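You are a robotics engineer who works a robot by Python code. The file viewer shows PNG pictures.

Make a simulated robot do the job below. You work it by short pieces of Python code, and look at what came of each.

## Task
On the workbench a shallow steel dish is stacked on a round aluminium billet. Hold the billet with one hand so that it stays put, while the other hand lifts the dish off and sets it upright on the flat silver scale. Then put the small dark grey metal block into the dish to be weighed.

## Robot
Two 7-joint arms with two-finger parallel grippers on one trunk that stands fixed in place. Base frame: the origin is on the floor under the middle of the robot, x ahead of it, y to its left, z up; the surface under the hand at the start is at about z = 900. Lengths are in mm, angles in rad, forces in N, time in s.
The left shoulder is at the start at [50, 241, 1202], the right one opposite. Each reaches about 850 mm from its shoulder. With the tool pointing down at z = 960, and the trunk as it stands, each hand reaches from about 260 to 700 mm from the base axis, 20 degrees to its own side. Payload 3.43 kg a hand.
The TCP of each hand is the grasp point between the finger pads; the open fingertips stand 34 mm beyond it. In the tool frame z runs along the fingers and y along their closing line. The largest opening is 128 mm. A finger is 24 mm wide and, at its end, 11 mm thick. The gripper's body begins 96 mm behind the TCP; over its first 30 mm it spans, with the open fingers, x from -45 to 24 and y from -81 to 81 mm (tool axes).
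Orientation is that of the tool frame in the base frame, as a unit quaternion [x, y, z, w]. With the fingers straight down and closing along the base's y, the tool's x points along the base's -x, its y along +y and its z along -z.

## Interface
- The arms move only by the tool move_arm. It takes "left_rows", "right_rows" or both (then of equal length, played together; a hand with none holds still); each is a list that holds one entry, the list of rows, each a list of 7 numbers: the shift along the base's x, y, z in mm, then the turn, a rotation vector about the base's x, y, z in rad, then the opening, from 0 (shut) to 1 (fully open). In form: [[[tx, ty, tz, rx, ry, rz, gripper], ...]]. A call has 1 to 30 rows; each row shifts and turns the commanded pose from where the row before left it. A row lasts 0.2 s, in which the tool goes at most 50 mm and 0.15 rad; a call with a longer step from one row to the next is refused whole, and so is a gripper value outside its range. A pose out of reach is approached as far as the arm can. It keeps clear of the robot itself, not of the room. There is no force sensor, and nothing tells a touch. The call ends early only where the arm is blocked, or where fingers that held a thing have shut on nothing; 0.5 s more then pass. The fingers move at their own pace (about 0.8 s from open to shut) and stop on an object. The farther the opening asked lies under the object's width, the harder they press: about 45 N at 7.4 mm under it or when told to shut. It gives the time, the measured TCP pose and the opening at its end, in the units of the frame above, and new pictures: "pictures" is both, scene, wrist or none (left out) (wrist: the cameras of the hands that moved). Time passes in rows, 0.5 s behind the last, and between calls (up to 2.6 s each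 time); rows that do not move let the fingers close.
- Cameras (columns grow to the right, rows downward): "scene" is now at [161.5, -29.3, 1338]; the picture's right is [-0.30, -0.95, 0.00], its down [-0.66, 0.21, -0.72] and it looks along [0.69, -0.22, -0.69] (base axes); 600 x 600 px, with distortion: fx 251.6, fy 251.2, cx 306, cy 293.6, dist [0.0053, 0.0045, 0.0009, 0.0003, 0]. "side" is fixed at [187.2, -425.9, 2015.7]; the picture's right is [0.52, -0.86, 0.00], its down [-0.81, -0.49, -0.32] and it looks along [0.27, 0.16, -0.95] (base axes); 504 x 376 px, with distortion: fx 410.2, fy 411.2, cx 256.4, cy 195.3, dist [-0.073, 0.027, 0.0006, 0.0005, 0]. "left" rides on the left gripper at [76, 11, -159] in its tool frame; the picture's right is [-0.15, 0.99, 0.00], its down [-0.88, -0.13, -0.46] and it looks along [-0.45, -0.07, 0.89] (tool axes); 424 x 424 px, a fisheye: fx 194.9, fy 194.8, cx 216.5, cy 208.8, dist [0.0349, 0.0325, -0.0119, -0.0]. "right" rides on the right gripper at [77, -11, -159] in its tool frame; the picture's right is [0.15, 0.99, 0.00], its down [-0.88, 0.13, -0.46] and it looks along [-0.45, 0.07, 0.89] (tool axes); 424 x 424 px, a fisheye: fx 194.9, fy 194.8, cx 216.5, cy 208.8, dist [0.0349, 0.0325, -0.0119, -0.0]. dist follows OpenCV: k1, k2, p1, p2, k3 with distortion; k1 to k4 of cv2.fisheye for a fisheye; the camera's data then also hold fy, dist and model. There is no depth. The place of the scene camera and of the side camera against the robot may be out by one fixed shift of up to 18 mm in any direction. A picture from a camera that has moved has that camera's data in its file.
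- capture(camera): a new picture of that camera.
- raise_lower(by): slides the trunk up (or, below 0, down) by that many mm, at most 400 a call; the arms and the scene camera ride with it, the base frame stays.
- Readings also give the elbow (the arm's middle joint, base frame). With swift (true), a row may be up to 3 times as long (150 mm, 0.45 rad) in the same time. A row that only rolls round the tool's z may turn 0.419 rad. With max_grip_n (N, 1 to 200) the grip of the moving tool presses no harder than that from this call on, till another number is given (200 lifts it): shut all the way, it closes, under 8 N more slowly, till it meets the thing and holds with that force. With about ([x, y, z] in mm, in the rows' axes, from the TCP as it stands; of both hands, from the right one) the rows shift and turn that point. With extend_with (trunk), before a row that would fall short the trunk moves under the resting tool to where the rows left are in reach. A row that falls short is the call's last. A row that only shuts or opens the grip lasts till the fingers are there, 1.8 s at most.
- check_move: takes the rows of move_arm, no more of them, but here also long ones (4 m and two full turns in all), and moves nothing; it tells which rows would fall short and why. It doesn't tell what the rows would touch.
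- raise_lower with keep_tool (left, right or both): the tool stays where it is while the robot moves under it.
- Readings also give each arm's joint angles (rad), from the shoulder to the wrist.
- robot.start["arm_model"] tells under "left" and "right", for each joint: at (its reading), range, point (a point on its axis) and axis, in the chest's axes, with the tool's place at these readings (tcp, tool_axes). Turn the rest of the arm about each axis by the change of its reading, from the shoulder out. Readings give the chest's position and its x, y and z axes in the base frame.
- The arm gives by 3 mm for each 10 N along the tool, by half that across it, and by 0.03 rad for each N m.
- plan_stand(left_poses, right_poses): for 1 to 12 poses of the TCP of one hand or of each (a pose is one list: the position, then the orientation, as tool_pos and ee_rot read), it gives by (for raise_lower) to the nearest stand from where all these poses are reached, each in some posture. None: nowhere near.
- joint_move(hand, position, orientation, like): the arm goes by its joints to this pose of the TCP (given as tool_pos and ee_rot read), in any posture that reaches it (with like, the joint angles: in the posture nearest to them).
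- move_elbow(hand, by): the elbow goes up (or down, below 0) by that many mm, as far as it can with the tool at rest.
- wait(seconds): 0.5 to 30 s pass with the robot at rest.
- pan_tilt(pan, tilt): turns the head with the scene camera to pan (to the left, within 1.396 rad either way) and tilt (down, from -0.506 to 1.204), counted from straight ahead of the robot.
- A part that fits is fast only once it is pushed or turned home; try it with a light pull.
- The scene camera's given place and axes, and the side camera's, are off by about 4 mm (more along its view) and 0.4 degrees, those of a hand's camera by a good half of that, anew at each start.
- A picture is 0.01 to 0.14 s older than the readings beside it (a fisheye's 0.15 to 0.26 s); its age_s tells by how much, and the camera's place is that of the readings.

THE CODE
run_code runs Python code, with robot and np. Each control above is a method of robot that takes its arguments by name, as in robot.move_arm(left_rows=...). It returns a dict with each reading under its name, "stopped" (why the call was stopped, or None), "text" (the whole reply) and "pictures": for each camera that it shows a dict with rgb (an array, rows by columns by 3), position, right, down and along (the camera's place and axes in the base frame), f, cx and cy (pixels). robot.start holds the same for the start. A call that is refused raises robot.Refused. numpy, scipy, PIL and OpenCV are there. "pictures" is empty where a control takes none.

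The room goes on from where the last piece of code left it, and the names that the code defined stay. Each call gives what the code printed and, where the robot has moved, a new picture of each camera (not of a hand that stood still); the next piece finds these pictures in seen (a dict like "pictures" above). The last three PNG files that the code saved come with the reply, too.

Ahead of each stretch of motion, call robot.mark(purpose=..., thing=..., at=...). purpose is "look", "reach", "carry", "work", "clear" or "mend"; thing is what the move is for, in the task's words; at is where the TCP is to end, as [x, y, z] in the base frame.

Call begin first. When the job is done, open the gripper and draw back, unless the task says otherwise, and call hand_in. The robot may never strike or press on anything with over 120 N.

Request:
begin()

```text
The code runs in /workdir/runs/start0.
t: 0.0
left_tool_pos: [369.3, 48.5, 1305.7]
left_ee_rot: [0.0, 1.0, 0.0, 0.0]
left_gripper_width: 128.2
left_joint angles: [2.297, 0.257, -1.435, 1.333, -0.908, 1.995, -1.866]
left_elbow: [277.7, 300.1, 1409.2]
right_tool_pos: [420.8, -337.0, 1224.3]
right_ee_rot: [0.0, 1.0, 0.0, 0.0]
right_gripper_width: 127.9
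right_joint angles: [-0.421, 2.321, 0.75, 1.559, 2.25, -1.737, 0.482]
right_elbow: [153.6, -459.2, 1399.9]
trunk travel left (down, up): [-373.0, 28.0]
chest position: [0.2, 0.3, 1203.3]
chest axes: [[1.0, -0.0004, 0.0], [0.0004, 1.0, 0.0], [0.0, 0.0, 1.0]]
head pan, tilt: [-0.309, 0.766]
at 0 s; pictures: scene, right, left, side
```

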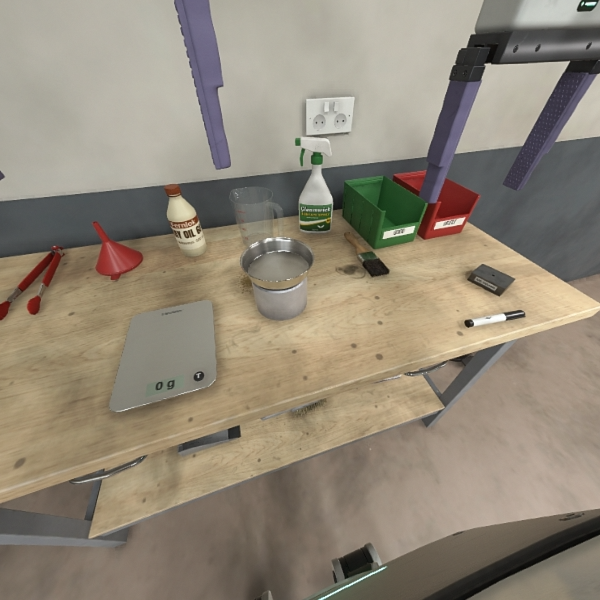

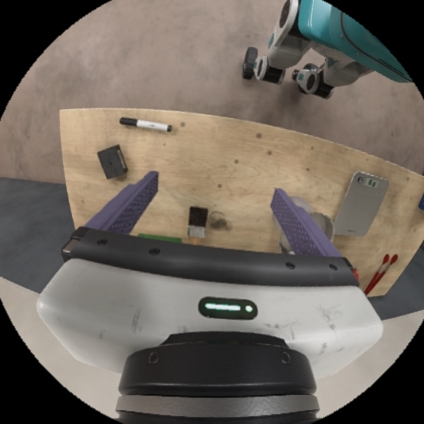

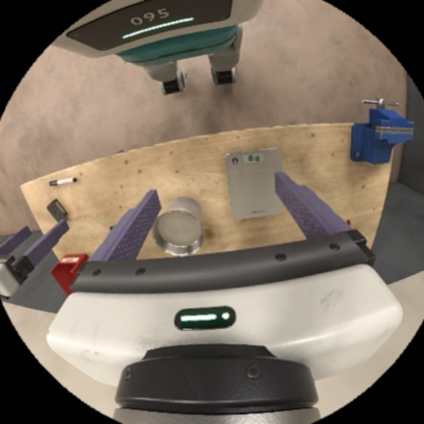

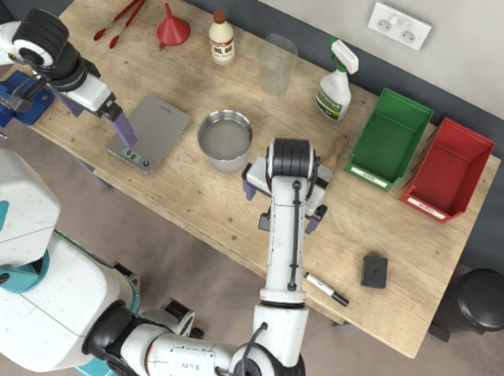

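```python
from PIL import Image
import cv2
S=robot.start
print(S.keys())
P=S['pictures']
for k,v in P.items():
    print(k,{a:(b if a!='rgb' else b.shape) for a,b in v.items()})
print(S['arm_model'])
def crop(pic,x0,y0,x1,y1,s,name):
    im=Image.fromarray(pic['rgb'].astype('uint8')).crop((x0,y0,x1,y1)).resize((int((x1-x0)*s),int((y1-y0)*s)),Image.BICUBIC)
    im.save(name)
crop(P['scene'],220,215,340,335,8,'a.png')
crop(P['side'],180,90,280,190,9,'b.png')
crop(P['left'],135,180,225,270,10,'c.png')
```

```text
dict_keys(['stopped', 'text', 't', 'left_tool_pos', 'left_ee_rot', 'left_gripper_width', 'left_joint angles', 'left_elbow', 'right_tool_pos', 'right_ee_rot', 'right_gripper_width', 'right_joint angles', 'right_elbow', 'trunk travel left (down, up)', 'chest position', 'chest axes', 'head pan, tilt', 'pictures', 'arm_model'])
scene {'position': array([ 161.5,  -29.3, 1338. ]), 'right': array([-0.3044, -0.9525,  0.    ]), 'down': array([-0.6606,  0.2111, -0.7205]), 'along': array([ 0.6863, -0.2193, -0.6935]), 'f': 251.6, 'cx': 306.0, 'cy': 293.6, 'fy': 251.2, 'dist': array([0.0053, 0.0045, 0.0009, 0.0003, 0.    ]), 'model': 'radial', 'age_s': 0.026, 'rgb': (600, 600, 3)}
right {'position': array([ 344.6, -347.3, 1382.4]), 'right': array([-1.451e-01,  9.894e-01,  5.000e-04]), 'down': array([0.8805, 0.1289, 0.456 ]), 'along': array([ 0.4512,  0.0667, -0.89  ]), 'f': 194.9, 'cx': 216.5, 'cy': 208.8, 'fy': 194.8, 'dist': array([ 0.0349,  0.0325, -0.0119, -0.    ]), 'model': 'fisheye', 'age_s': 0.216, 'rgb': (424, 424, 3)}
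left {'position': array([ 294.5,   61.2, 1463.5]), 'right': array([1.460e-01, 9.892e-01, 4.000e-04]), 'down': array([ 0.8805, -0.1301,  0.4559]), 'along': array([ 0.451 , -0.0662, -0.8901]), 'f': 194.9, 'cx': 216.5, 'cy': 208.8, 'fy': 194.8, 'dist': array([ 0.0349,  0.0325, -0.0119, -0.    ]), 'model': 'fisheye', 'age_s': 0.194, 'rgb': (424, 424, 3)}
side {'position': array([ 187.2, -425.9, 2015.7]), 'right': array([ 0.5156, -0.8568,  0.    ]), 'down': array([-0.8124, -0.4889, -0.318 ]), 'along': array([ 0.2724,  0.1639, -0.9481]), 'f': 410.2, 'cx': 256.4, 'cy': 195.3, 'fy': 411.2, 'dist': array([-0.073 ,  0.027 ,  0.0006,  0.0005,  0.    ]), 'model': 'radial', 'age_s': 0.1, 'rgb': (376, 504, 3)}
{'left': {'at': [2.2965, 0.25639, -1.43518, 1.33361, -0.90775, 1.99439, -1.86646], 'range': [[-1.15192, 2.96706], [-0.40143, 2.56563], [-2.56563, 2.56563], [0.03491, 2.51327], [-2.86234, 2.86234], [-2.00713, 2.00713], [-3.00197, 3.00197]], 'point': [[50.0, 176.7, 0.0], [50.0, 241.1, 0.0], [117.3, 264.7, 59.7], [276.3, 300.6, 204.4], [315.4, 226.3, 255.1], [369.5, 48.4, 339.0], [369.5, 48.4, 284.0]], 'axis': [[0.0, -1.0, 0.0], [-0.6637, 0.0, 0.748], [-0.7236, -0.2535, -0.642], [0.6832, -0.1308, -0.7184], [-0.2655, 0.872, -0.4112], [0.9566, 0.2912, 0.0], [-0.0001, 0.0002, 1.0]], 'slides': [False, False, False, False, False, False, False], 'tcp': [369.5, 48.4, 103.0], 'tool_axes': [[-1.0, 0.0002, -0.0001], [0.0002, 1.0, -0.0002], [0.0001, -0.0002, -1.0]]}, 'right': {'at': [-0.41993, 2.32042, 0.74997, 1.55771, 2.25043, -1.73643, 0.48084], 'range': [[-1.15192, 2.96706], [-0.40143, 2.56563], [-2.56563, 2.56563], [0.03491, 2.51327], [-2.86234, 2.86234], [-2.00713, 2.00713], [-3.00197, 3.00197]], 'point': [[50.0, -176.8, 0.0], [50.0, -241.2, 0.0], [75.8, -309.2, 57.9], [153.5, -458.8, 196.0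], [242.9, -429.8, 224.3], [421.4, -337.1, 258.1], [421.4, -337.1, 203.1]], 'axis': [[0.0, -1.0, 0.0], [-0.9131, 0.0, 0.4077], [0.2778, -0.7319, 0.6222], [-0.4041, 0.4986, 0.7669], [0.8751, 0.4549, 0.1654], [0.4612, -0.8873, 0.0002], [0.0006, 0.0, -1.0]], 'slides': [False, False, False, False, False, False, False], 'tcp': [421.5, -337.0, 22.1], 'tool_axes': [[-1.0, 0.0015, -0.0006], [0.0015, 1.0, 0.0], [0.0006, 0.0, -1.0]]}}
at 0 s; pictures: a.png, b.png, c.png
```

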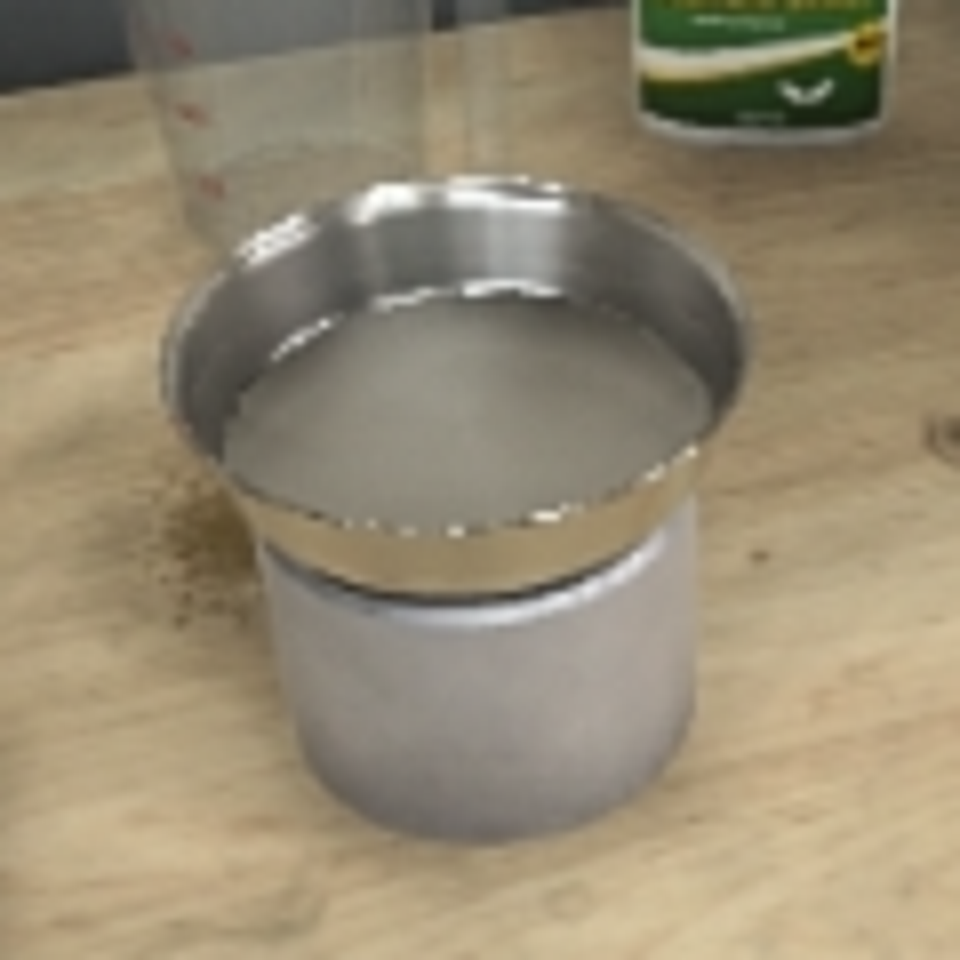

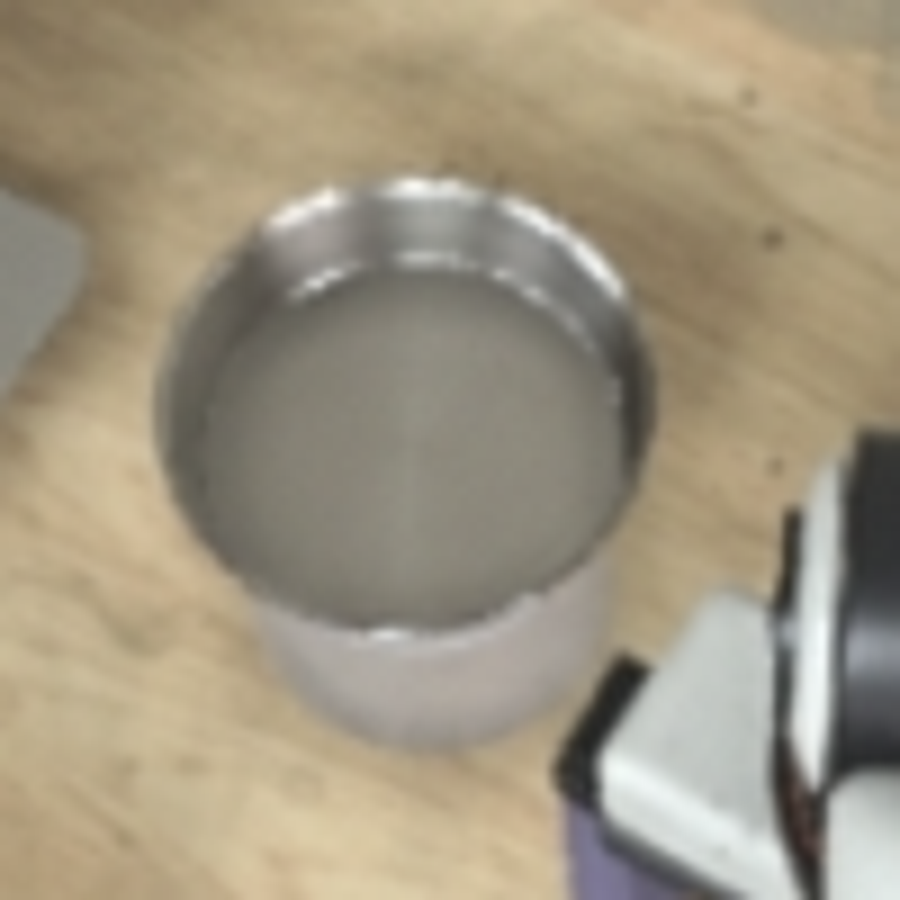

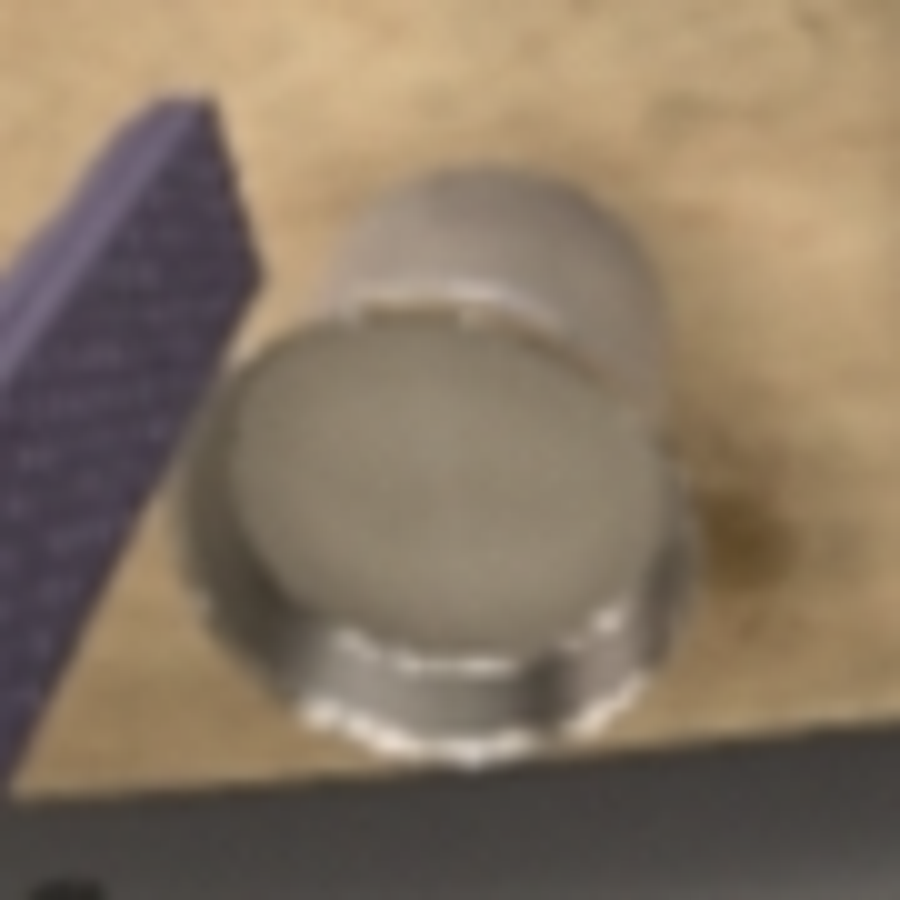

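```python
from scipy.optimize import least_squares
from scipy.spatial.transform import Rotation as Rot
def Kd(p): return np.array([[p['f'],0,p['cx']],[0,p['fy'],p['cy']],[0,0,1.]]), np.array(p['dist'],float)
def Rm(p):
    M=np.array([p['right'],p['down'],p['along']],float); u,s,vt=np.linalg.svd(M); return u@vt
def proj(p,X):
    X=np.atleast_2d(np.array(X,float)); c=(X-p['position'])@Rm(p).T
    K,d=Kd(p)
    if p['model']=='fisheye':
        r=np.hypot(c[:,0],c[:,1]); th=np.arctan2(r,c[:,2]); td=th*(1+d[0]*th**2+d[1]*th**4+d[2]*th**6+d[3]*th**8)
        s=td/np.maximum(r,1e-9)
        return np.c_[K[0,0]*c[:,0]*s+K[0,2],K[1,1]*c[:,1]*s+K[1,2]]
    return cv2.projectPoints(c.reshape(-1,1,3),np.zeros(3),np.zeros(3),K,d)[0].reshape(-1,2)
def ray(p,uv):
    K,d=Kd(p); uv=np.array(uv,float).reshape(-1,1,2)
    n=(cv2.fisheye.undistortPoints(uv,K,d[:4]) if p['model']=='fisheye' else cv2.undistortPoints(uv,K,d)).reshape(-1,2)
    v=np.c_[n,np.ones(len(n))]@Rm(p); return v/np.linalg.norm(v,axis=1)[:,None]
def onz(p,uv,z):
    v=ray(p,uv); return p['position']+v*((z-p['position'][2])/v[:,2])[:,None]
def tri(obs):
    A=np.zeros((3,3));b=np.zeros(3)
    for p,uv in obs:
        v=ray(p,uv)[0];M=np.eye(3)-np.outer(v,v);A+=M;b+=M@p['position']
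    X=np.linalg.solve(A,b)
    return X,[np.round(proj(p,X)[0]-uv,1) for p,uv in obs]
np.set_printoptions(precision=2,suppress=True)
crop(P['scene'],100,290,230,420,7,'a.png')
crop(P['side'],95,85,200,185,9,'b.png')
crop(P['left'],210,135,310,235,9,'c.png')
```

```text
at 0 s; pictures: a.png, b.png, c.png
```

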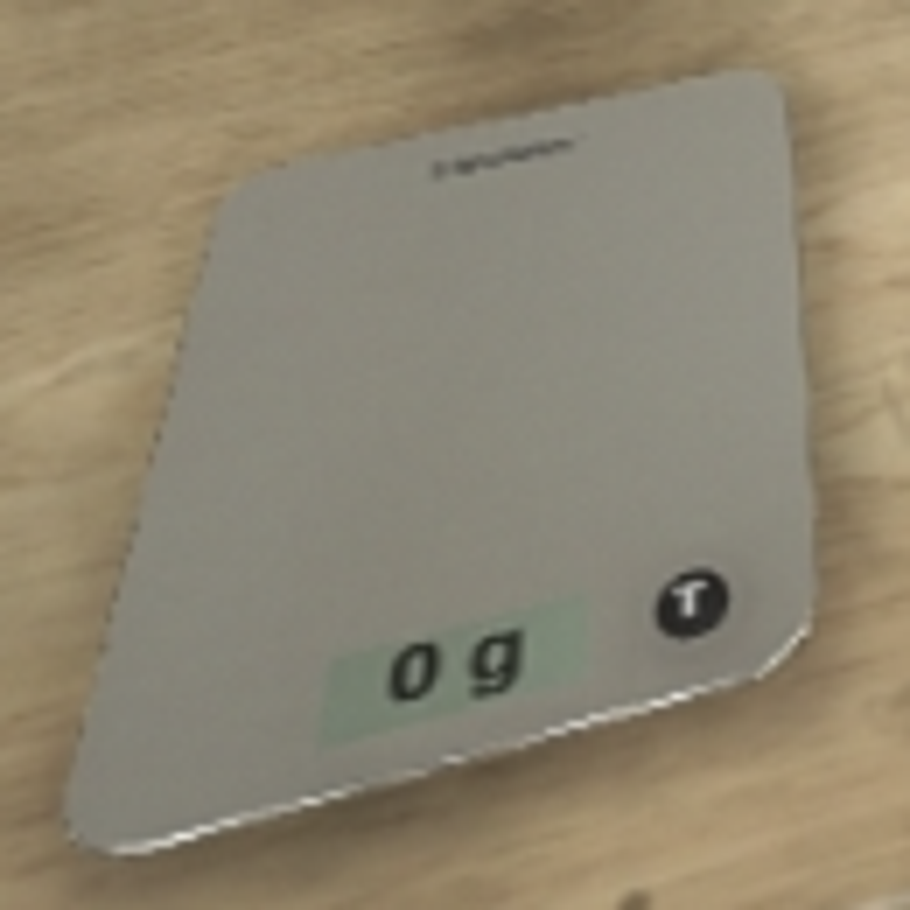

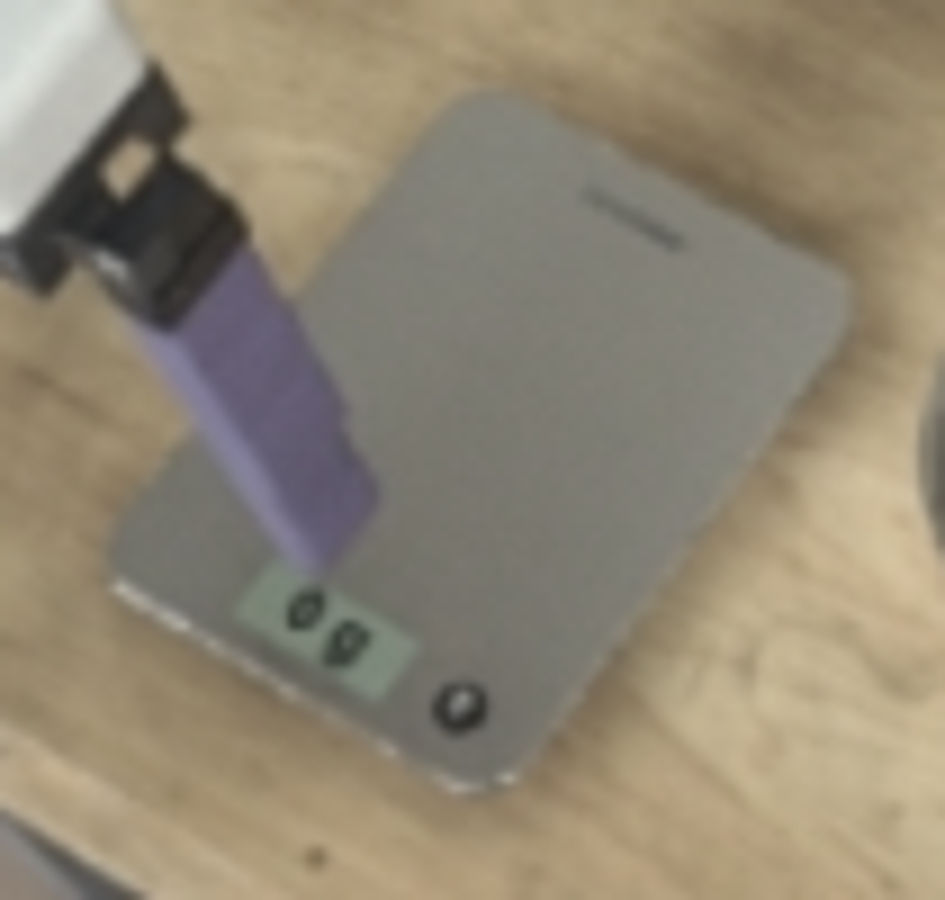

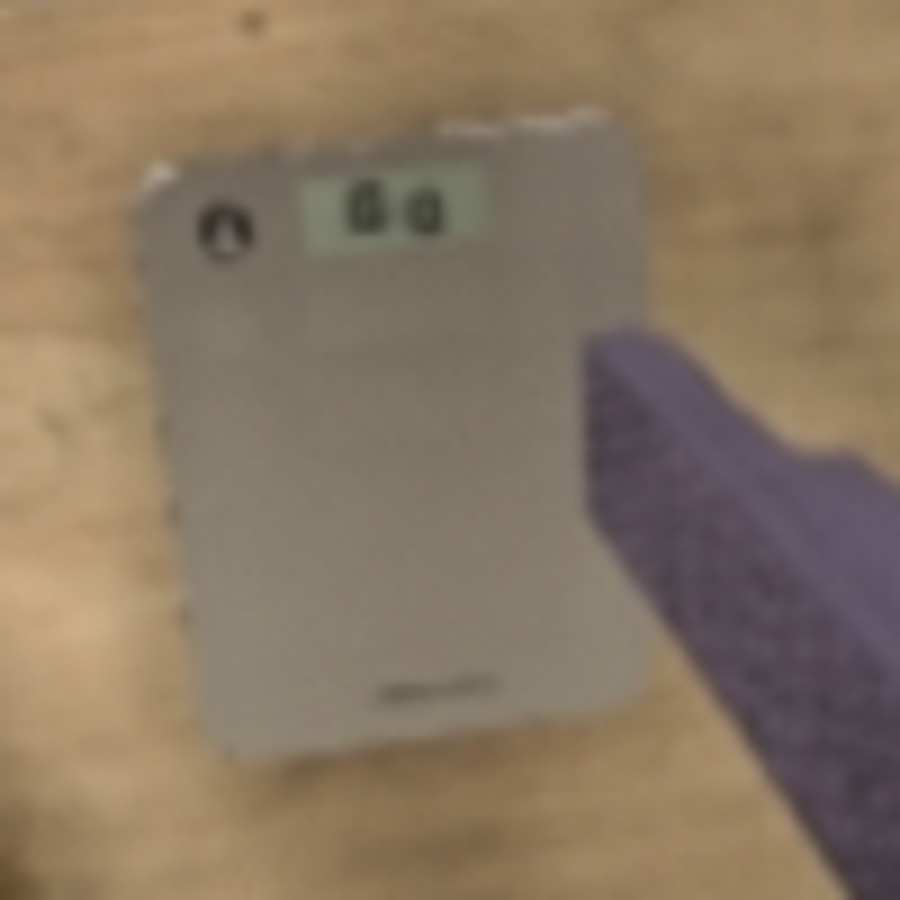

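```python
crop(P['scene'],450,250,540,340,10,'a.png')
crop(P['side'],300,230,400,330,9,'b.png')
crop(P['right'],85,105,185,205,9,'c.png')
```

```text
at 0 s; pictures: a.png, b.png, c.png
```

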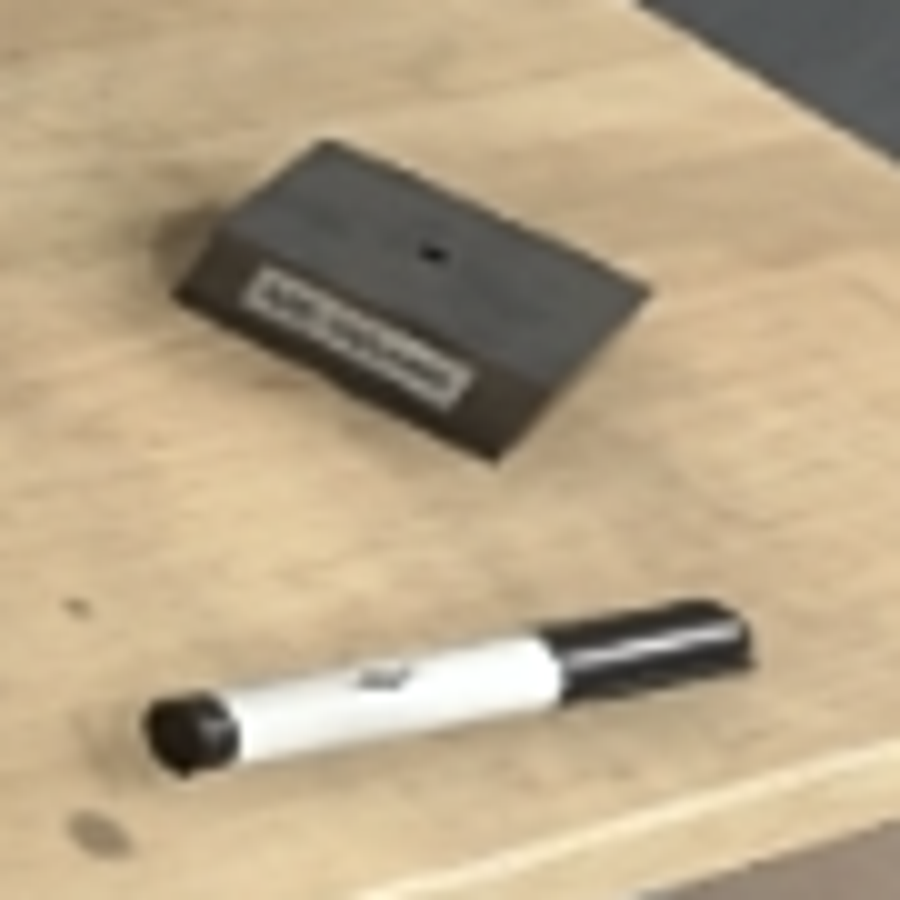

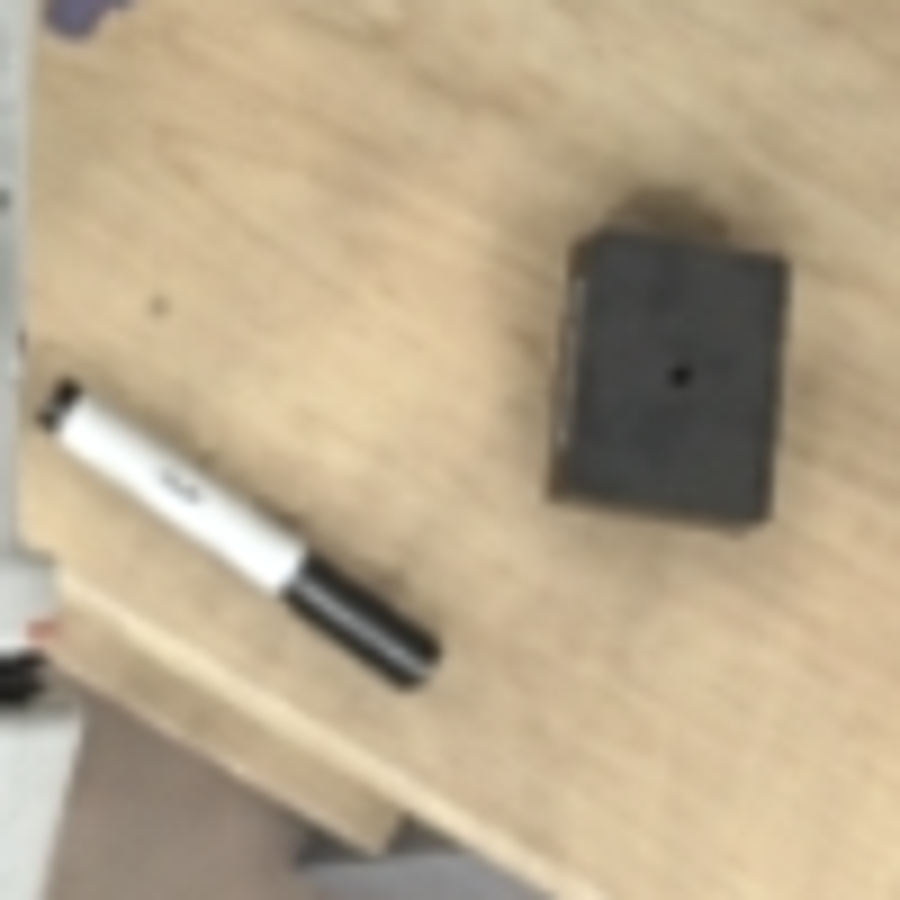

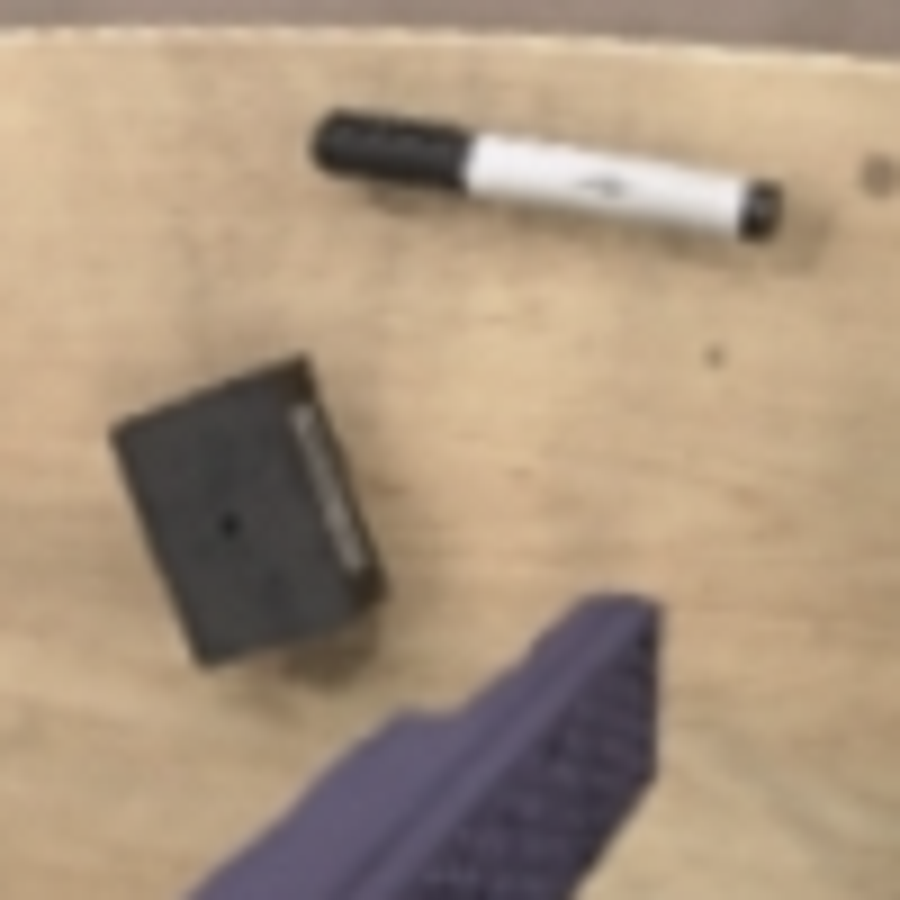

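```python
def U(x0,y0,s): return lambda X,Y:(x0+X/s-0.5,y0+Y/s-0.5)
sc1,sd1,l1=U(100,290,7),U(95,85,9),U(210,135,9)
sc2,sd2,r2=U(450,250,10),U(300,230,9),U(85,105,9)
pts={
'T':dict(scene=sc1(692,603),side=sd1(459,707),left=l1(224,233)),
'logo':dict(scene=sc1(505,157),side=sd1(634,218),left=l1(436,690)),
'zero':dict(scene=sc1(414,671),side=sd1(305,609),left=l1(424,213)),
'knot1':dict(scene=sc1(636,905),side=sd1(316,857),left=l1(251,21)),
'hole':dict(scene=sc2(432,254),side=sd2(680,375),right=r2(230,524)),
'speck':dict(scene=sc2(78,605),side=sd2(158,305),right=r2(714,355)),
'mlogo':dict(scene=sc2(385,678),side=sd2(180,485),right=r2(605,186)),
'bt1':dict(scene=sc2(652,290),side=sd2(770,520),right=r2(110,432)),
'bt2':dict(scene=sc2(326,138),side=sd2(790,258),right=r2(203,667)),
'bb3':dict(scene=sc2(495,465),side=sd2(548,497),right=r2(303,353)),
'bb4':dict(scene=sc2(172,295),side=sd2(572,248),right=r2(387,597)),
}
for k,o in pts.items():
    print(k,*tri([(P[c],np.array(uv)) for c,uv in o.items()]))
def top(p,z,x0=200,x1=800,y0=-750,y1=350,s=1.0):
    xs=np.arange(x1,x0,-1/s);ys=np.arange(y1,y0,-1/s)
    Y,X=np.meshgrid(ys,xs)
    uv=proj(p,np.c_[X.ravel(),Y.ravel(),np.full(X.size,z)]).astype('float32').reshape(X.shape+(2,))
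    return cv2.remap(p['rgb'].astype('uint8'),uv[...,0],uv[...,1],cv2.INTER_CUBIC)
Image.fromarray(np.vstack([top(P['scene'],900),top(P['side'],900)])).save('a.png')
Image.fromarray(np.vstack([top(P['left'],900),top(P['right'],900)])).save('b.png')
```

```text
T [421.6   87.34 931.09] [array([-2.6,  2.5]), array([ 0.4, -1.3]), array([-1.9,  0. ])]
logo [593.26 141.71 931.96] [array([-2.9,  2. ]), array([-0.1, -0.5]), array([-2.1,  0.9])]
zero [422.8  150.01 933.01] [array([-2.9,  2.5]), array([ 0.3, -1.1]), array([-1.8,  0.1])]
knot1 [359.98 105.49 911.15] [array([-2.8,  3.3]), array([ 0.6, -1.3]), array([-1.8,  0.1])]
hole [ 479.26 -609.28  937.25] [array([-1.8,  1.2]), array([-1.8, -1.5]), array([-3.7, -0.6])]
speck [ 424.12 -469.94  915.38] [array([-0.8,  0.5]), array([-1.2, -1.4]), array([-2.5, -0.9])]
mlogo [ 378.72 -499.78  929.91] [array([-1.6,  0.6]), array([-1.2, -1.7]), array([-3. , -1.4])]
bt1 [ 455.3  -651.28  934.18] [array([-2.7,  1.2]), array([-1.8, -1.3]), array([-3.9, -0.7])]
bt2 [ 525.62 -622.48  936.26] [array([-1.9,  1.2]), array([-2.1, -0.9]), array([-3.7,  0.1])]
bb3 [ 433.19 -596.32  912.63] [array([-2. ,  0.8]), array([-1.5, -1.3]), array([-3.3, -0.8])]
bb4 [ 503.81 -568.26  914.92] [array([-0.9,  1. ]), array([-1.5, -1.7]), array([-3. , -0.6])]
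at 0 s; pictures: a.png, b.png
```

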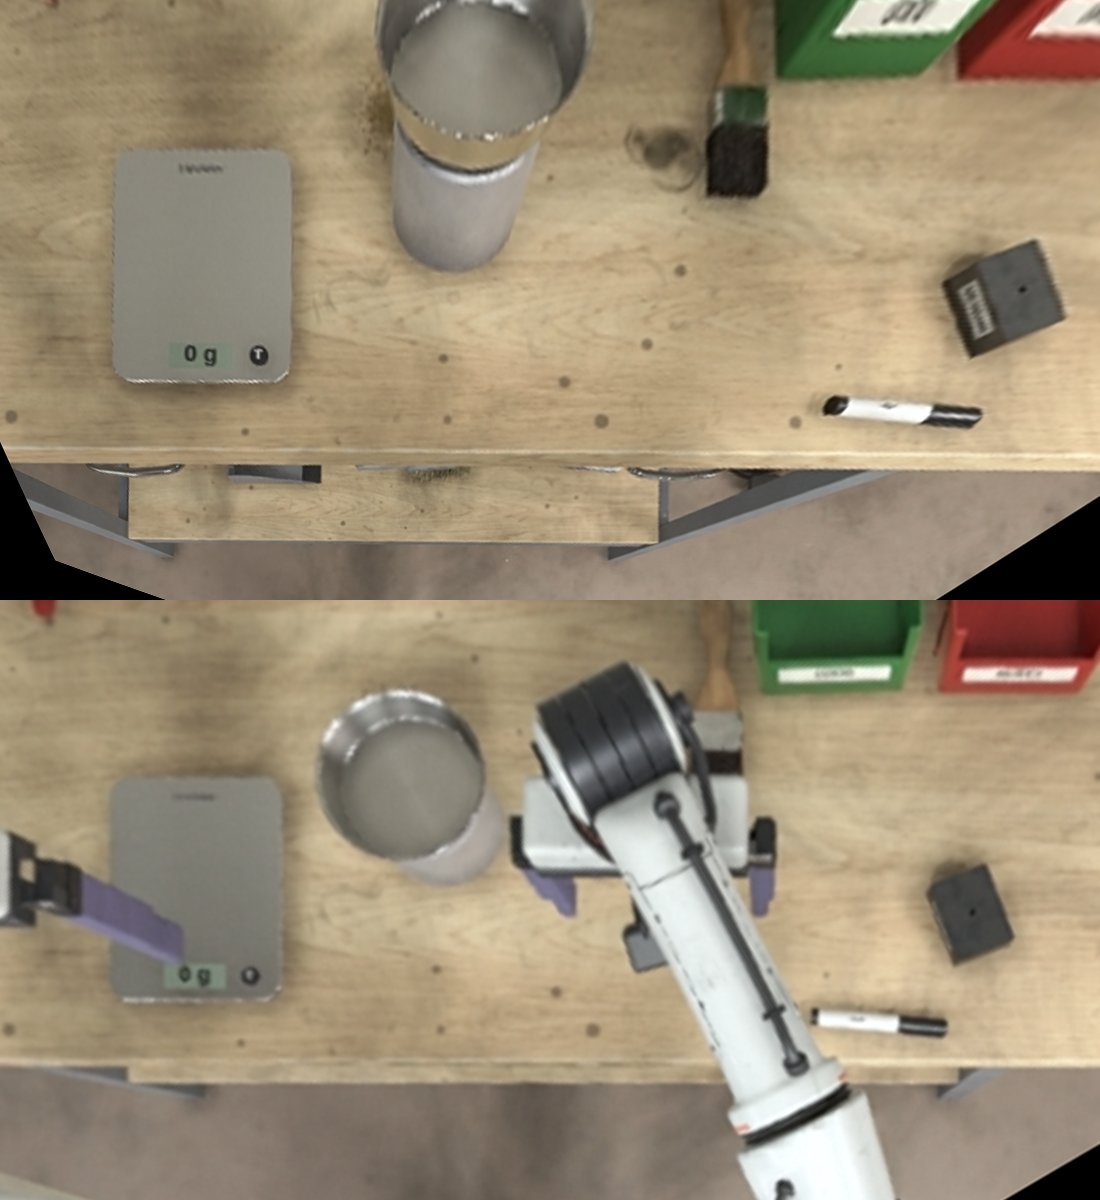

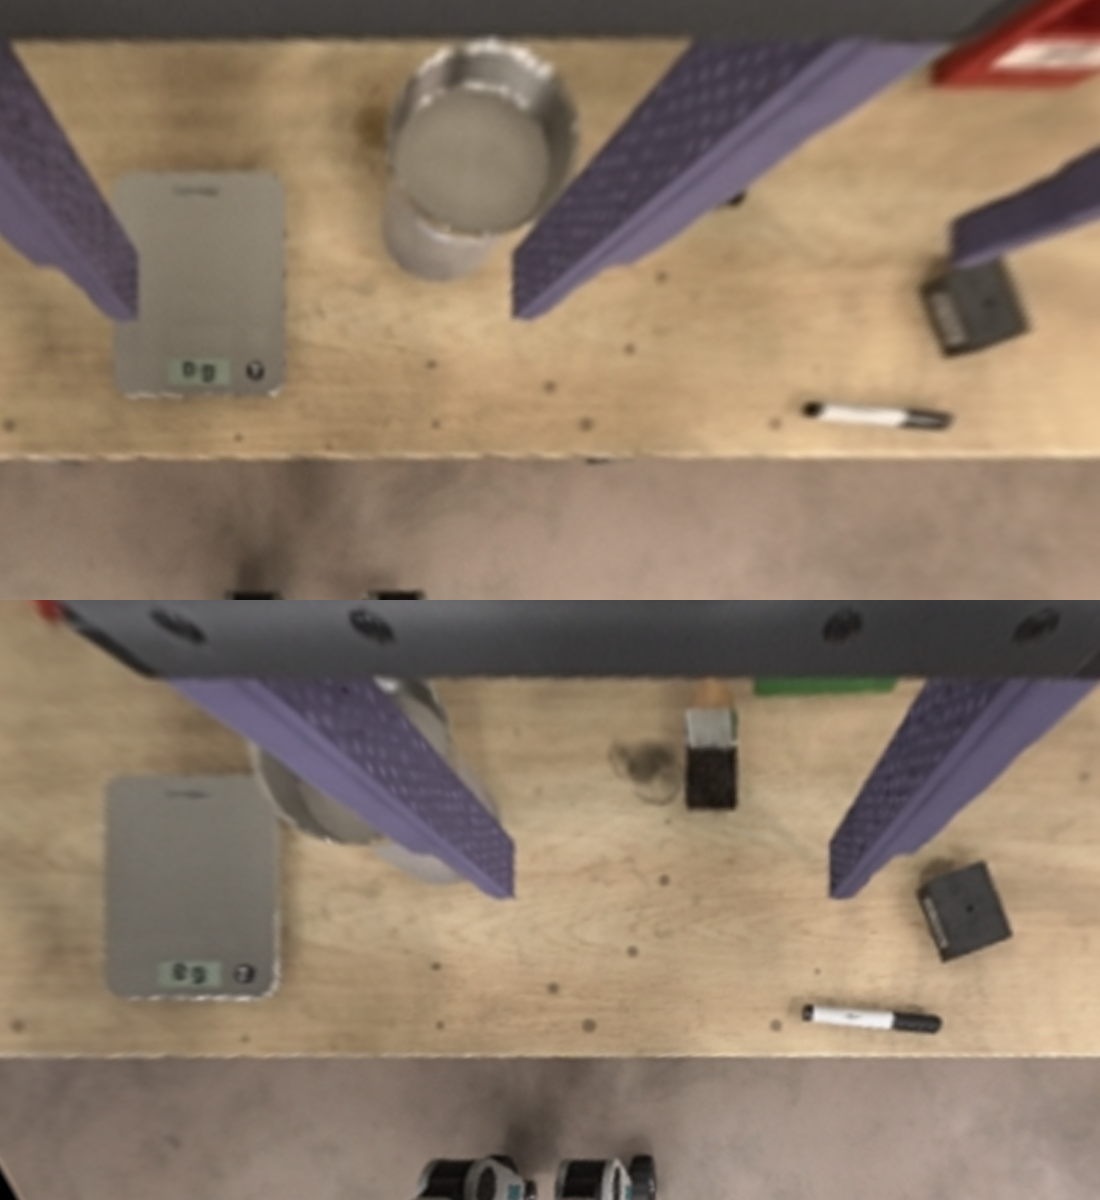

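```python
kn=dict(scene=dict(A=(11,416),B=(245,432),C=(447,420),D=(443,358),E=(564,382),F=(601,421),G=(647,344),H=(681,270),I=(795,422),J=(838,367)),
side=dict(A=(9,429),B=(241,443),C=(441,429),D=(436,369),E=(556,392),F=(593,430),J=(826,374)),
left=dict(A=(9,425),B=(238,438),C=(435,424),D=(431,365),E=(549,386),F=(586,424),G=(629,349),H=(661,276),I=(775,424)),
right=dict(A=(17,426),B=(244,439),C=(440,425),D=(436,366),E=(553,388),F=(589,425),G=(632,351),H=(664,280),I=(776,425),J=(817,371)))
tops={c:top(P[c],900).astype(float).mean(2) for c in P}
def cen(g,c,r,w=9):
    for _ in range(2):
        c0,r0=int(round(c)),int(round(r)); c0=max(c0,w)
        s=cv2.GaussianBlur(g,(0,0),1)[r0-w:r0+w+1,c0-w:c0+w+1]; d=np.median(s)-s; d=np.clip(d-0.4*d.max(),0,None)
        yy,xx=np.mgrid[-w:w+1,-w:w+1]; c=c0+(d*xx).sum()/d.sum(); r=r0+(d*yy).sum()/d.sum()
    return c,r
obs={}
for c in kn:
    for k,(cc,rr) in kn[c].items():
        cc,rr=cen(tops[c],cc,rr)
        obs.setdefault('k'+k,{})[c]=proj(P[c],[800-rr,350-cc,900])[0]
for k in pts:
    if k not in('knot1','speck'): obs[k]={c:np.array(v) for c,v in pts[k].items()}
def ft(c,cc,rr): return proj(P[c],[800-rr,350-cc,900])[0]
obs['T']['right']=ft('right',244,373); obs['logo']['right']=ft('right',187,194); obs['hole']['left']=ft('left',988,302)
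cams=['scene','side','left','right']
def adj(p,d):
    q=dict(p); q['position']=np.array(p['position'])+d[:3]; M=Rm(p)@Rot.from_rotvec(d[3:]).as_matrix().T
    q['right'],q['down'],q['along']=M; return q
names=list(obs); X0=np.array([tri([(P[c],uv) for c,uv in obs[k].items()])[0] for k in names])
def res(v):
    d=v[:24].reshape(4,6); zt=v[24]; X=v[25:].reshape(-1,3); Q={c:adj(P[c],d[i]) for i,c in enumerate(cams)}
    r=[]
    for k,x in zip(names,X):
        for c,uv in obs[k].items(): r+=list((proj(Q[c],x)[0]-uv)/(0.25 if k[0]=='k' else 0.45))
        if k[0]=='k': r.append((x[2]-zt)/0.1)
    for i,c in enumerate(cams):
        r+=list(d[i,:3]/(10 if i<2 else 1.8)); r+=list(d[i,3:]/(0.006 if i<2 else 0.004))
    return np.array(r)
sol=least_squares(res,np.r_[np.zeros(24),905,X0.ravel()],x_scale='jac')
v=sol.x; D=v[:24].reshape(4,6); print(D[:,:3],np.degrees(D[:,3:]),'zt',v[24],'rms',np.sqrt(np.mean(sol.fun**2)))
cov=np.linalg.inv(sol.jac.T@sol.jac); print('sd z',np.sqrt(cov[24,24]))
for k,x in zip(names,v[25:].reshape(-1,3)): print(k,x)
Q={c:adj(P[c],D[i]) for i,c in enumerate(cams)}
```

```text
[[ -1.49   7.78 -13.01]
 [  3.88   4.43 -10.02]
 [ -0.18   0.47  -1.12]
 [  0.1   -0.87   1.87]] [[ 0.14  0.11  0.45]
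 [ 0.04 -0.09 -0.  ]
 [ 0.12  0.05 -0.16]
 [ 0.   -0.03 -0.05]] zt 892.178757650882 rms 0.32993740902849084
sd z 3.9390262649212904
kA [376.28 345.67 892.18]
kB [362.53 114.   892.18]
kC [376.13 -85.5  892.18]
kD [436.23 -81.05 892.18]
kE [ 413.64 -200.78  892.18]
kF [ 375.43 -237.63  892.18]
kG [ 451.26 -281.67  892.18]
kH [ 524.05 -314.15  892.18]
kI [ 375.7  -428.18  892.18]
kJ [ 430.84 -470.37  892.18]
T [425.68  95.42 912.21]
logo [601.92 151.86 910.99]
zero [427.54 160.2  911.89]
hole [ 486.71 -611.35  918.3 ]
mlogo [ 383.63 -500.17  909.79]
bt1 [ 461.39 -653.1   917.13]
bt2 [ 533.88 -624.72  917.36]
bb3 [ 439.21 -597.95  893.62]
bb4 [ 512.36 -570.18  893.67]
at 0 s; pictures: none, as the robot has not moved
```

```python
from PIL import ImageDraw
def overlay(p,curves,box,s,name,pts_=None):
    x0,y0,x1,y1=box
    im=Image.fromarray(p['rgb'].astype('uint8')).crop(box).resize((int((x1-x0)*s),int((y1-y0)*s)),Image.BICUBIC)
    d=ImageDraw.Draw(im)
    for c in curves:
        uv=(proj(p,c)+0.5-[x0,y0])*s
        d.line([tuple(a) for a in uv],fill=(255,0,0),width=1)
    if name: im.save(name)
    return im
def tips(pos,q,w):
    R=Rot.from_quat(q).as_matrix(); out=[]
    for sg in(1,-1):
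        L=np.array([[-12,sg*w/2,34],[12,sg*w/2,34],[12,sg*(w/2+11),34],[-12,sg*(w/2+11),34],[-12,sg*w/2,34]])
        out.append(L@R.T+pos)
    return out
TT=tips(S['left_tool_pos'],S['left_ee_rot'],128)+tips(S['right_tool_pos'],S['right_ee_rot'],128)
overlay(Q['scene'],TT,(400,130,560,220),6,'a.png')
overlay(Q['scene'],TT,(180,110,260,190),8,'b.png')
overlay(Q['side'],TT,(230,160,340,250),8,'c.png')
```

```text
at 0 s; pictures: a.png, b.png, c.png
```

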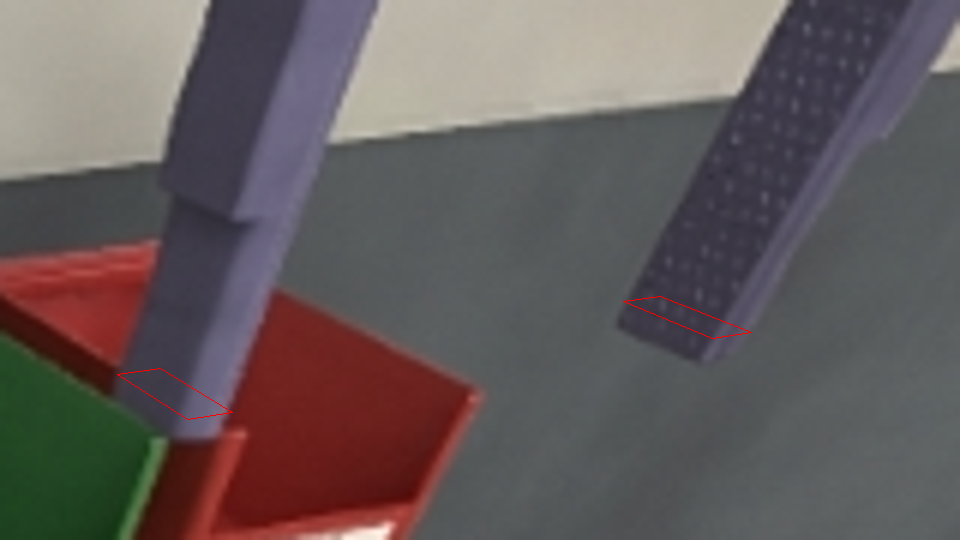

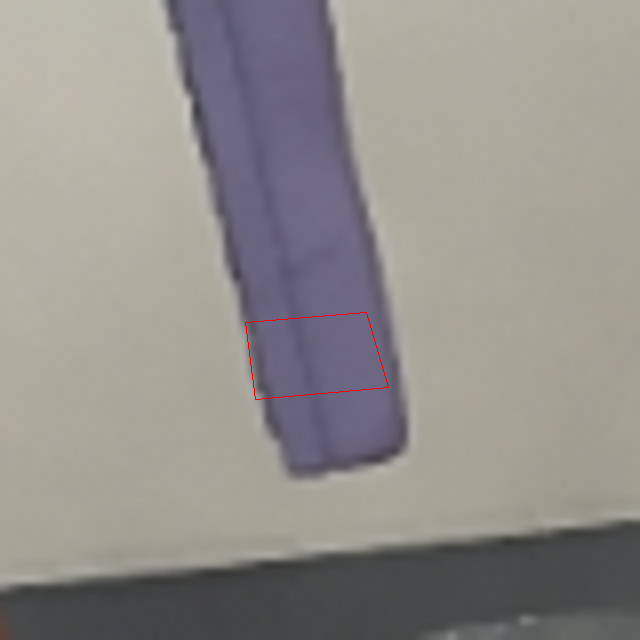

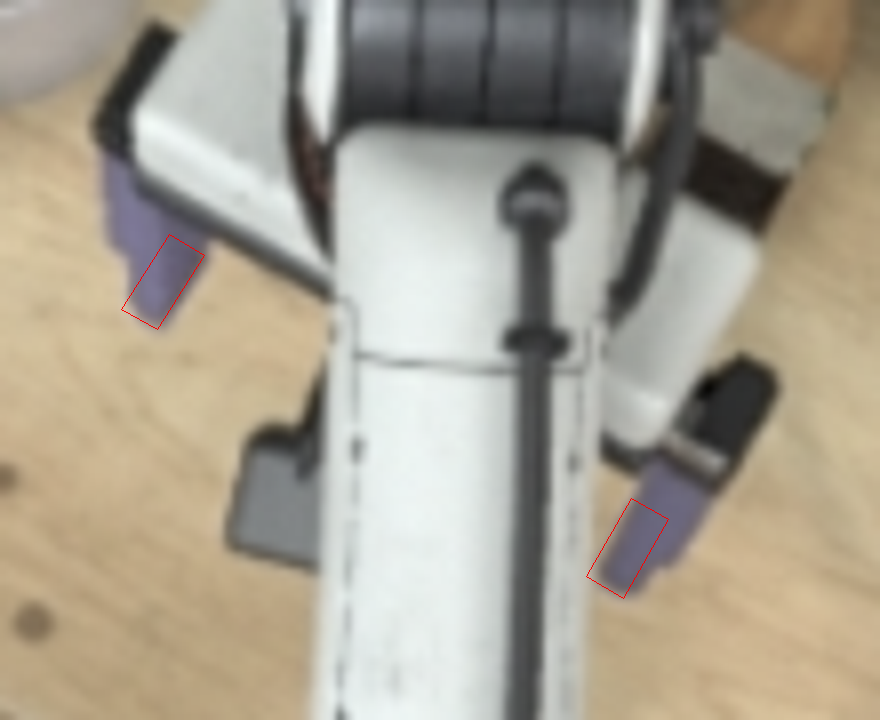

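```python
a=U(400,130,6);b=U(180,110,8)
zr=1224.3-34;zl=1305.7-34
fixed=[('scene',[408.8,-262,zr],a(175,441)),('scene',[408.8,-273,zr],a(218,436)),('scene',[432.8,-401,zr],a(616,325)),('scene',[408.8,-401,zr],a(703,364)),
('scene',[357.3,-15.5,zl],b(285,480)),('scene',[357.3,-26.5,zl],b(413,465))]
def res2(v):
    d=v[:24].reshape(4,6); Qq={c:adj(P[c],d[i]) for i,c in enumerate(cams)}
    return np.r_[res(v),np.concatenate([(proj(Qq[c],X)[0]-uv)/1.2 for c,X,uv in fixed])]
sol=least_squares(res2,sol.x,x_scale='jac')
v=sol.x; D=v[:24].reshape(4,6); print(D[:,:3],np.degrees(D[:,3:]),'zt',v[24],'rms',np.sqrt(np.mean(sol.fun**2)),sol.fun[-12:])
cov=np.linalg.inv(sol.jac.T@sol.jac); print('sd z',np.sqrt(cov[24,24]))
W=dict(zip(names,v[25:].reshape(-1,3)))
for k in W: print(k,W[k])
Q={c:adj(P[c],D[i]) for i,c in enumerate(cams)}
ZT=v[24]
sc,sd,lf=U(220,215,8),U(180,90,9),U(135,180,10)
th=np.linspace(0,2*np.pi,721)
def circ(x,y,z,r): return np.c_[x+r*np.cos(th),y+r*np.sin(th),np.full(len(th),z)]
def cres(o,x,y,z,r):
    out=[]
    for p,uvs in o:
        X=onz(p,uvs,z); out+=list(np.hypot(X[:,0]-x,X[:,1]-y)-r)
    return np.array(out)
rim=[(Q['scene'],[sc(*p) for p in[(161,375),(185,305),(250,238),(370,185),(460,175),(560,182),(670,228),(735,290),(752,350),(735,415),(690,458),(550,518),(440,533),(320,519),(220,470),(175,420)]]),
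(Q['side'],[sd(*p) for p in[(154,410),(185,305),(280,207),(420,176),(530,203),(622,290),(657,400),(630,510),(530,598),(390,636),(270,598),(180,505)]]),
(Q['left'],[lf(*p) for p in[(178,500),(205,610),(310,720),(470,768),(630,705),(700,570),(230,372)]])]
s=least_squares(lambda v:cres(rim,*v),[580,-90,1000,70]);print('rim',s.x,s.fun);RIM=s.x
base=[(Q['scene'],[sc(*p) for p in[(300,755),(345,805),(410,833),(490,843),(570,828),(650,785),(688,725)]]),
(Q['side'],[sd(*p) for p in[(285,675),(345,728),(430,750),(520,730),(580,680)]]),
(Q['left'],[lf(*p) for p in[(350,235),(410,182),(490,164),(570,180),(640,240)]])]
s=least_squares(lambda v:cres(base,v[0],v[1],ZT+1,v[2]),[580,-90,55]);print('base',s.x,s.fun);BASE=s.x
flo=[(Q['scene'],[sc(*p) for p in[(228,425),(300,338),(405,297),(510,289),(660,337),(712,405)]]),
(Q['side'],[sd(*p) for p in[(200,420),(315,283),(425,259),(535,294),(615,395)]]),
(Q['left'],[lf(*p) for p in[(228,480),(350,640),(455,665),(605,620)]])]
s=least_squares(lambda v:cres(flo,*v),[580,-90,1000,60]);print('floor',s.x,s.fun);FLO=s.x
btop=[(Q['scene'],[sc(*p) for p in[(275,565),(350,608),(460,624),(570,604),(655,555)]]),(Q['left'],[lf(*p) for p in[(345,300),(440,288),(540,315)]])]
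s=least_squares(lambda v:cres(btop,BASE[0],BASE[1],v[0],BASE[2]),[980]);print('btop',s.x,s.fun);BT=s.x[0]
cs=[circ(*RIM),circ(*FLO),circ(BASE[0],BASE[1],ZT,BASE[2]),circ(BASE[0],BASE[1],BT,BASE[2])]
overlay(Q['scene'],cs,(220,215,340,335),8,'a.png');overlay(Q['side'],cs,(180,90,280,190),9,'b.png');overlay(Q['left'],cs,(135,180,225,270),10,'c.png')
```

```text
[[ -0.18   8.31  -7.23]
 [  4.39   5.03 -11.37]
 [ -0.57   0.63   2.49]
 [ -0.67   0.6    5.49]] [[ 0.16  0.21  0.39]
 [ 0.19 -0.08 -0.05]
 [ 0.1   0.01 -0.23]
 [ 0.14 -0.03 -0.1 ]] zt 900.1472704940766 rms 0.4475722355445855 [ 1.02  0.56  1.2   0.29 -0.18 -0.04 -0.05 -0.21 -0.81 -0.83 -0.62 -0.59]
sd z 2.2404992574860505
kA [376.01 343.97 900.15]
kB [362.08 113.61 900.15]
kC [375.34 -84.71 900.15]
kD [435.01 -80.35 900.15]
kE [ 412.43 -199.26  900.14]
kF [ 374.45 -235.84  900.15]
kG [ 449.66 -279.65  900.15]
kH [ 521.82 -311.93  900.15]
kI [ 374.46 -425.    900.15]
kJ [ 429.08 -466.79  900.15]
T [424.78  95.02 920.06]
logo [599.81 150.86 918.86]
zero [426.58 159.31 920.05]
hole [ 484.11 -606.28  926.53]
mlogo [ 382.13 -496.14  918.11]
bt1 [ 458.9  -647.55  925.43]
bt2 [ 530.81 -619.57  925.5 ]
bb3 [ 437.01 -592.92  902.14]
bb4 [ 509.57 -565.52  902.04]
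rim [ 577.43  -88.52 1030.53   74.55] [-0.66 -1.69  0.08  2.97  2.1   1.46 -2.07 -1.53 -0.22  2.11  1.75  0.76
  1.02  0.6  -0.71 -0.82 -0.29 -1.16  0.48 -0.37 -0.68 -2.07 -0.69  1.09
  0.11  1.88  0.01 -0.82 -2.83 -2.9  -0.07  3.33 -0.18 -0.11  0.12]
base [578.   -88.5   59.63] [ 0.24 -0.4  -1.17 -0.73 -0.62  0.57 -0.07 -0.48  0.06  0.58  0.68 -0.2
 -1.24  0.04  0.97  1.79 -0.03]
floor [ 574.65  -88.9  1002.92   63.84] [-0.11  0.4   0.15 -0.08 -0.43  0.01  0.31 -0.34  0.22 -0.09  0.44 -0.17
  0.6  -0.5  -0.4 ]
btop [985.82] [ 0.61 -0.12 -0.3  -0.12  0.49  2.21 -0.24 -1.29]
at 0 s; pictures: a.png, b.png, c.png
```

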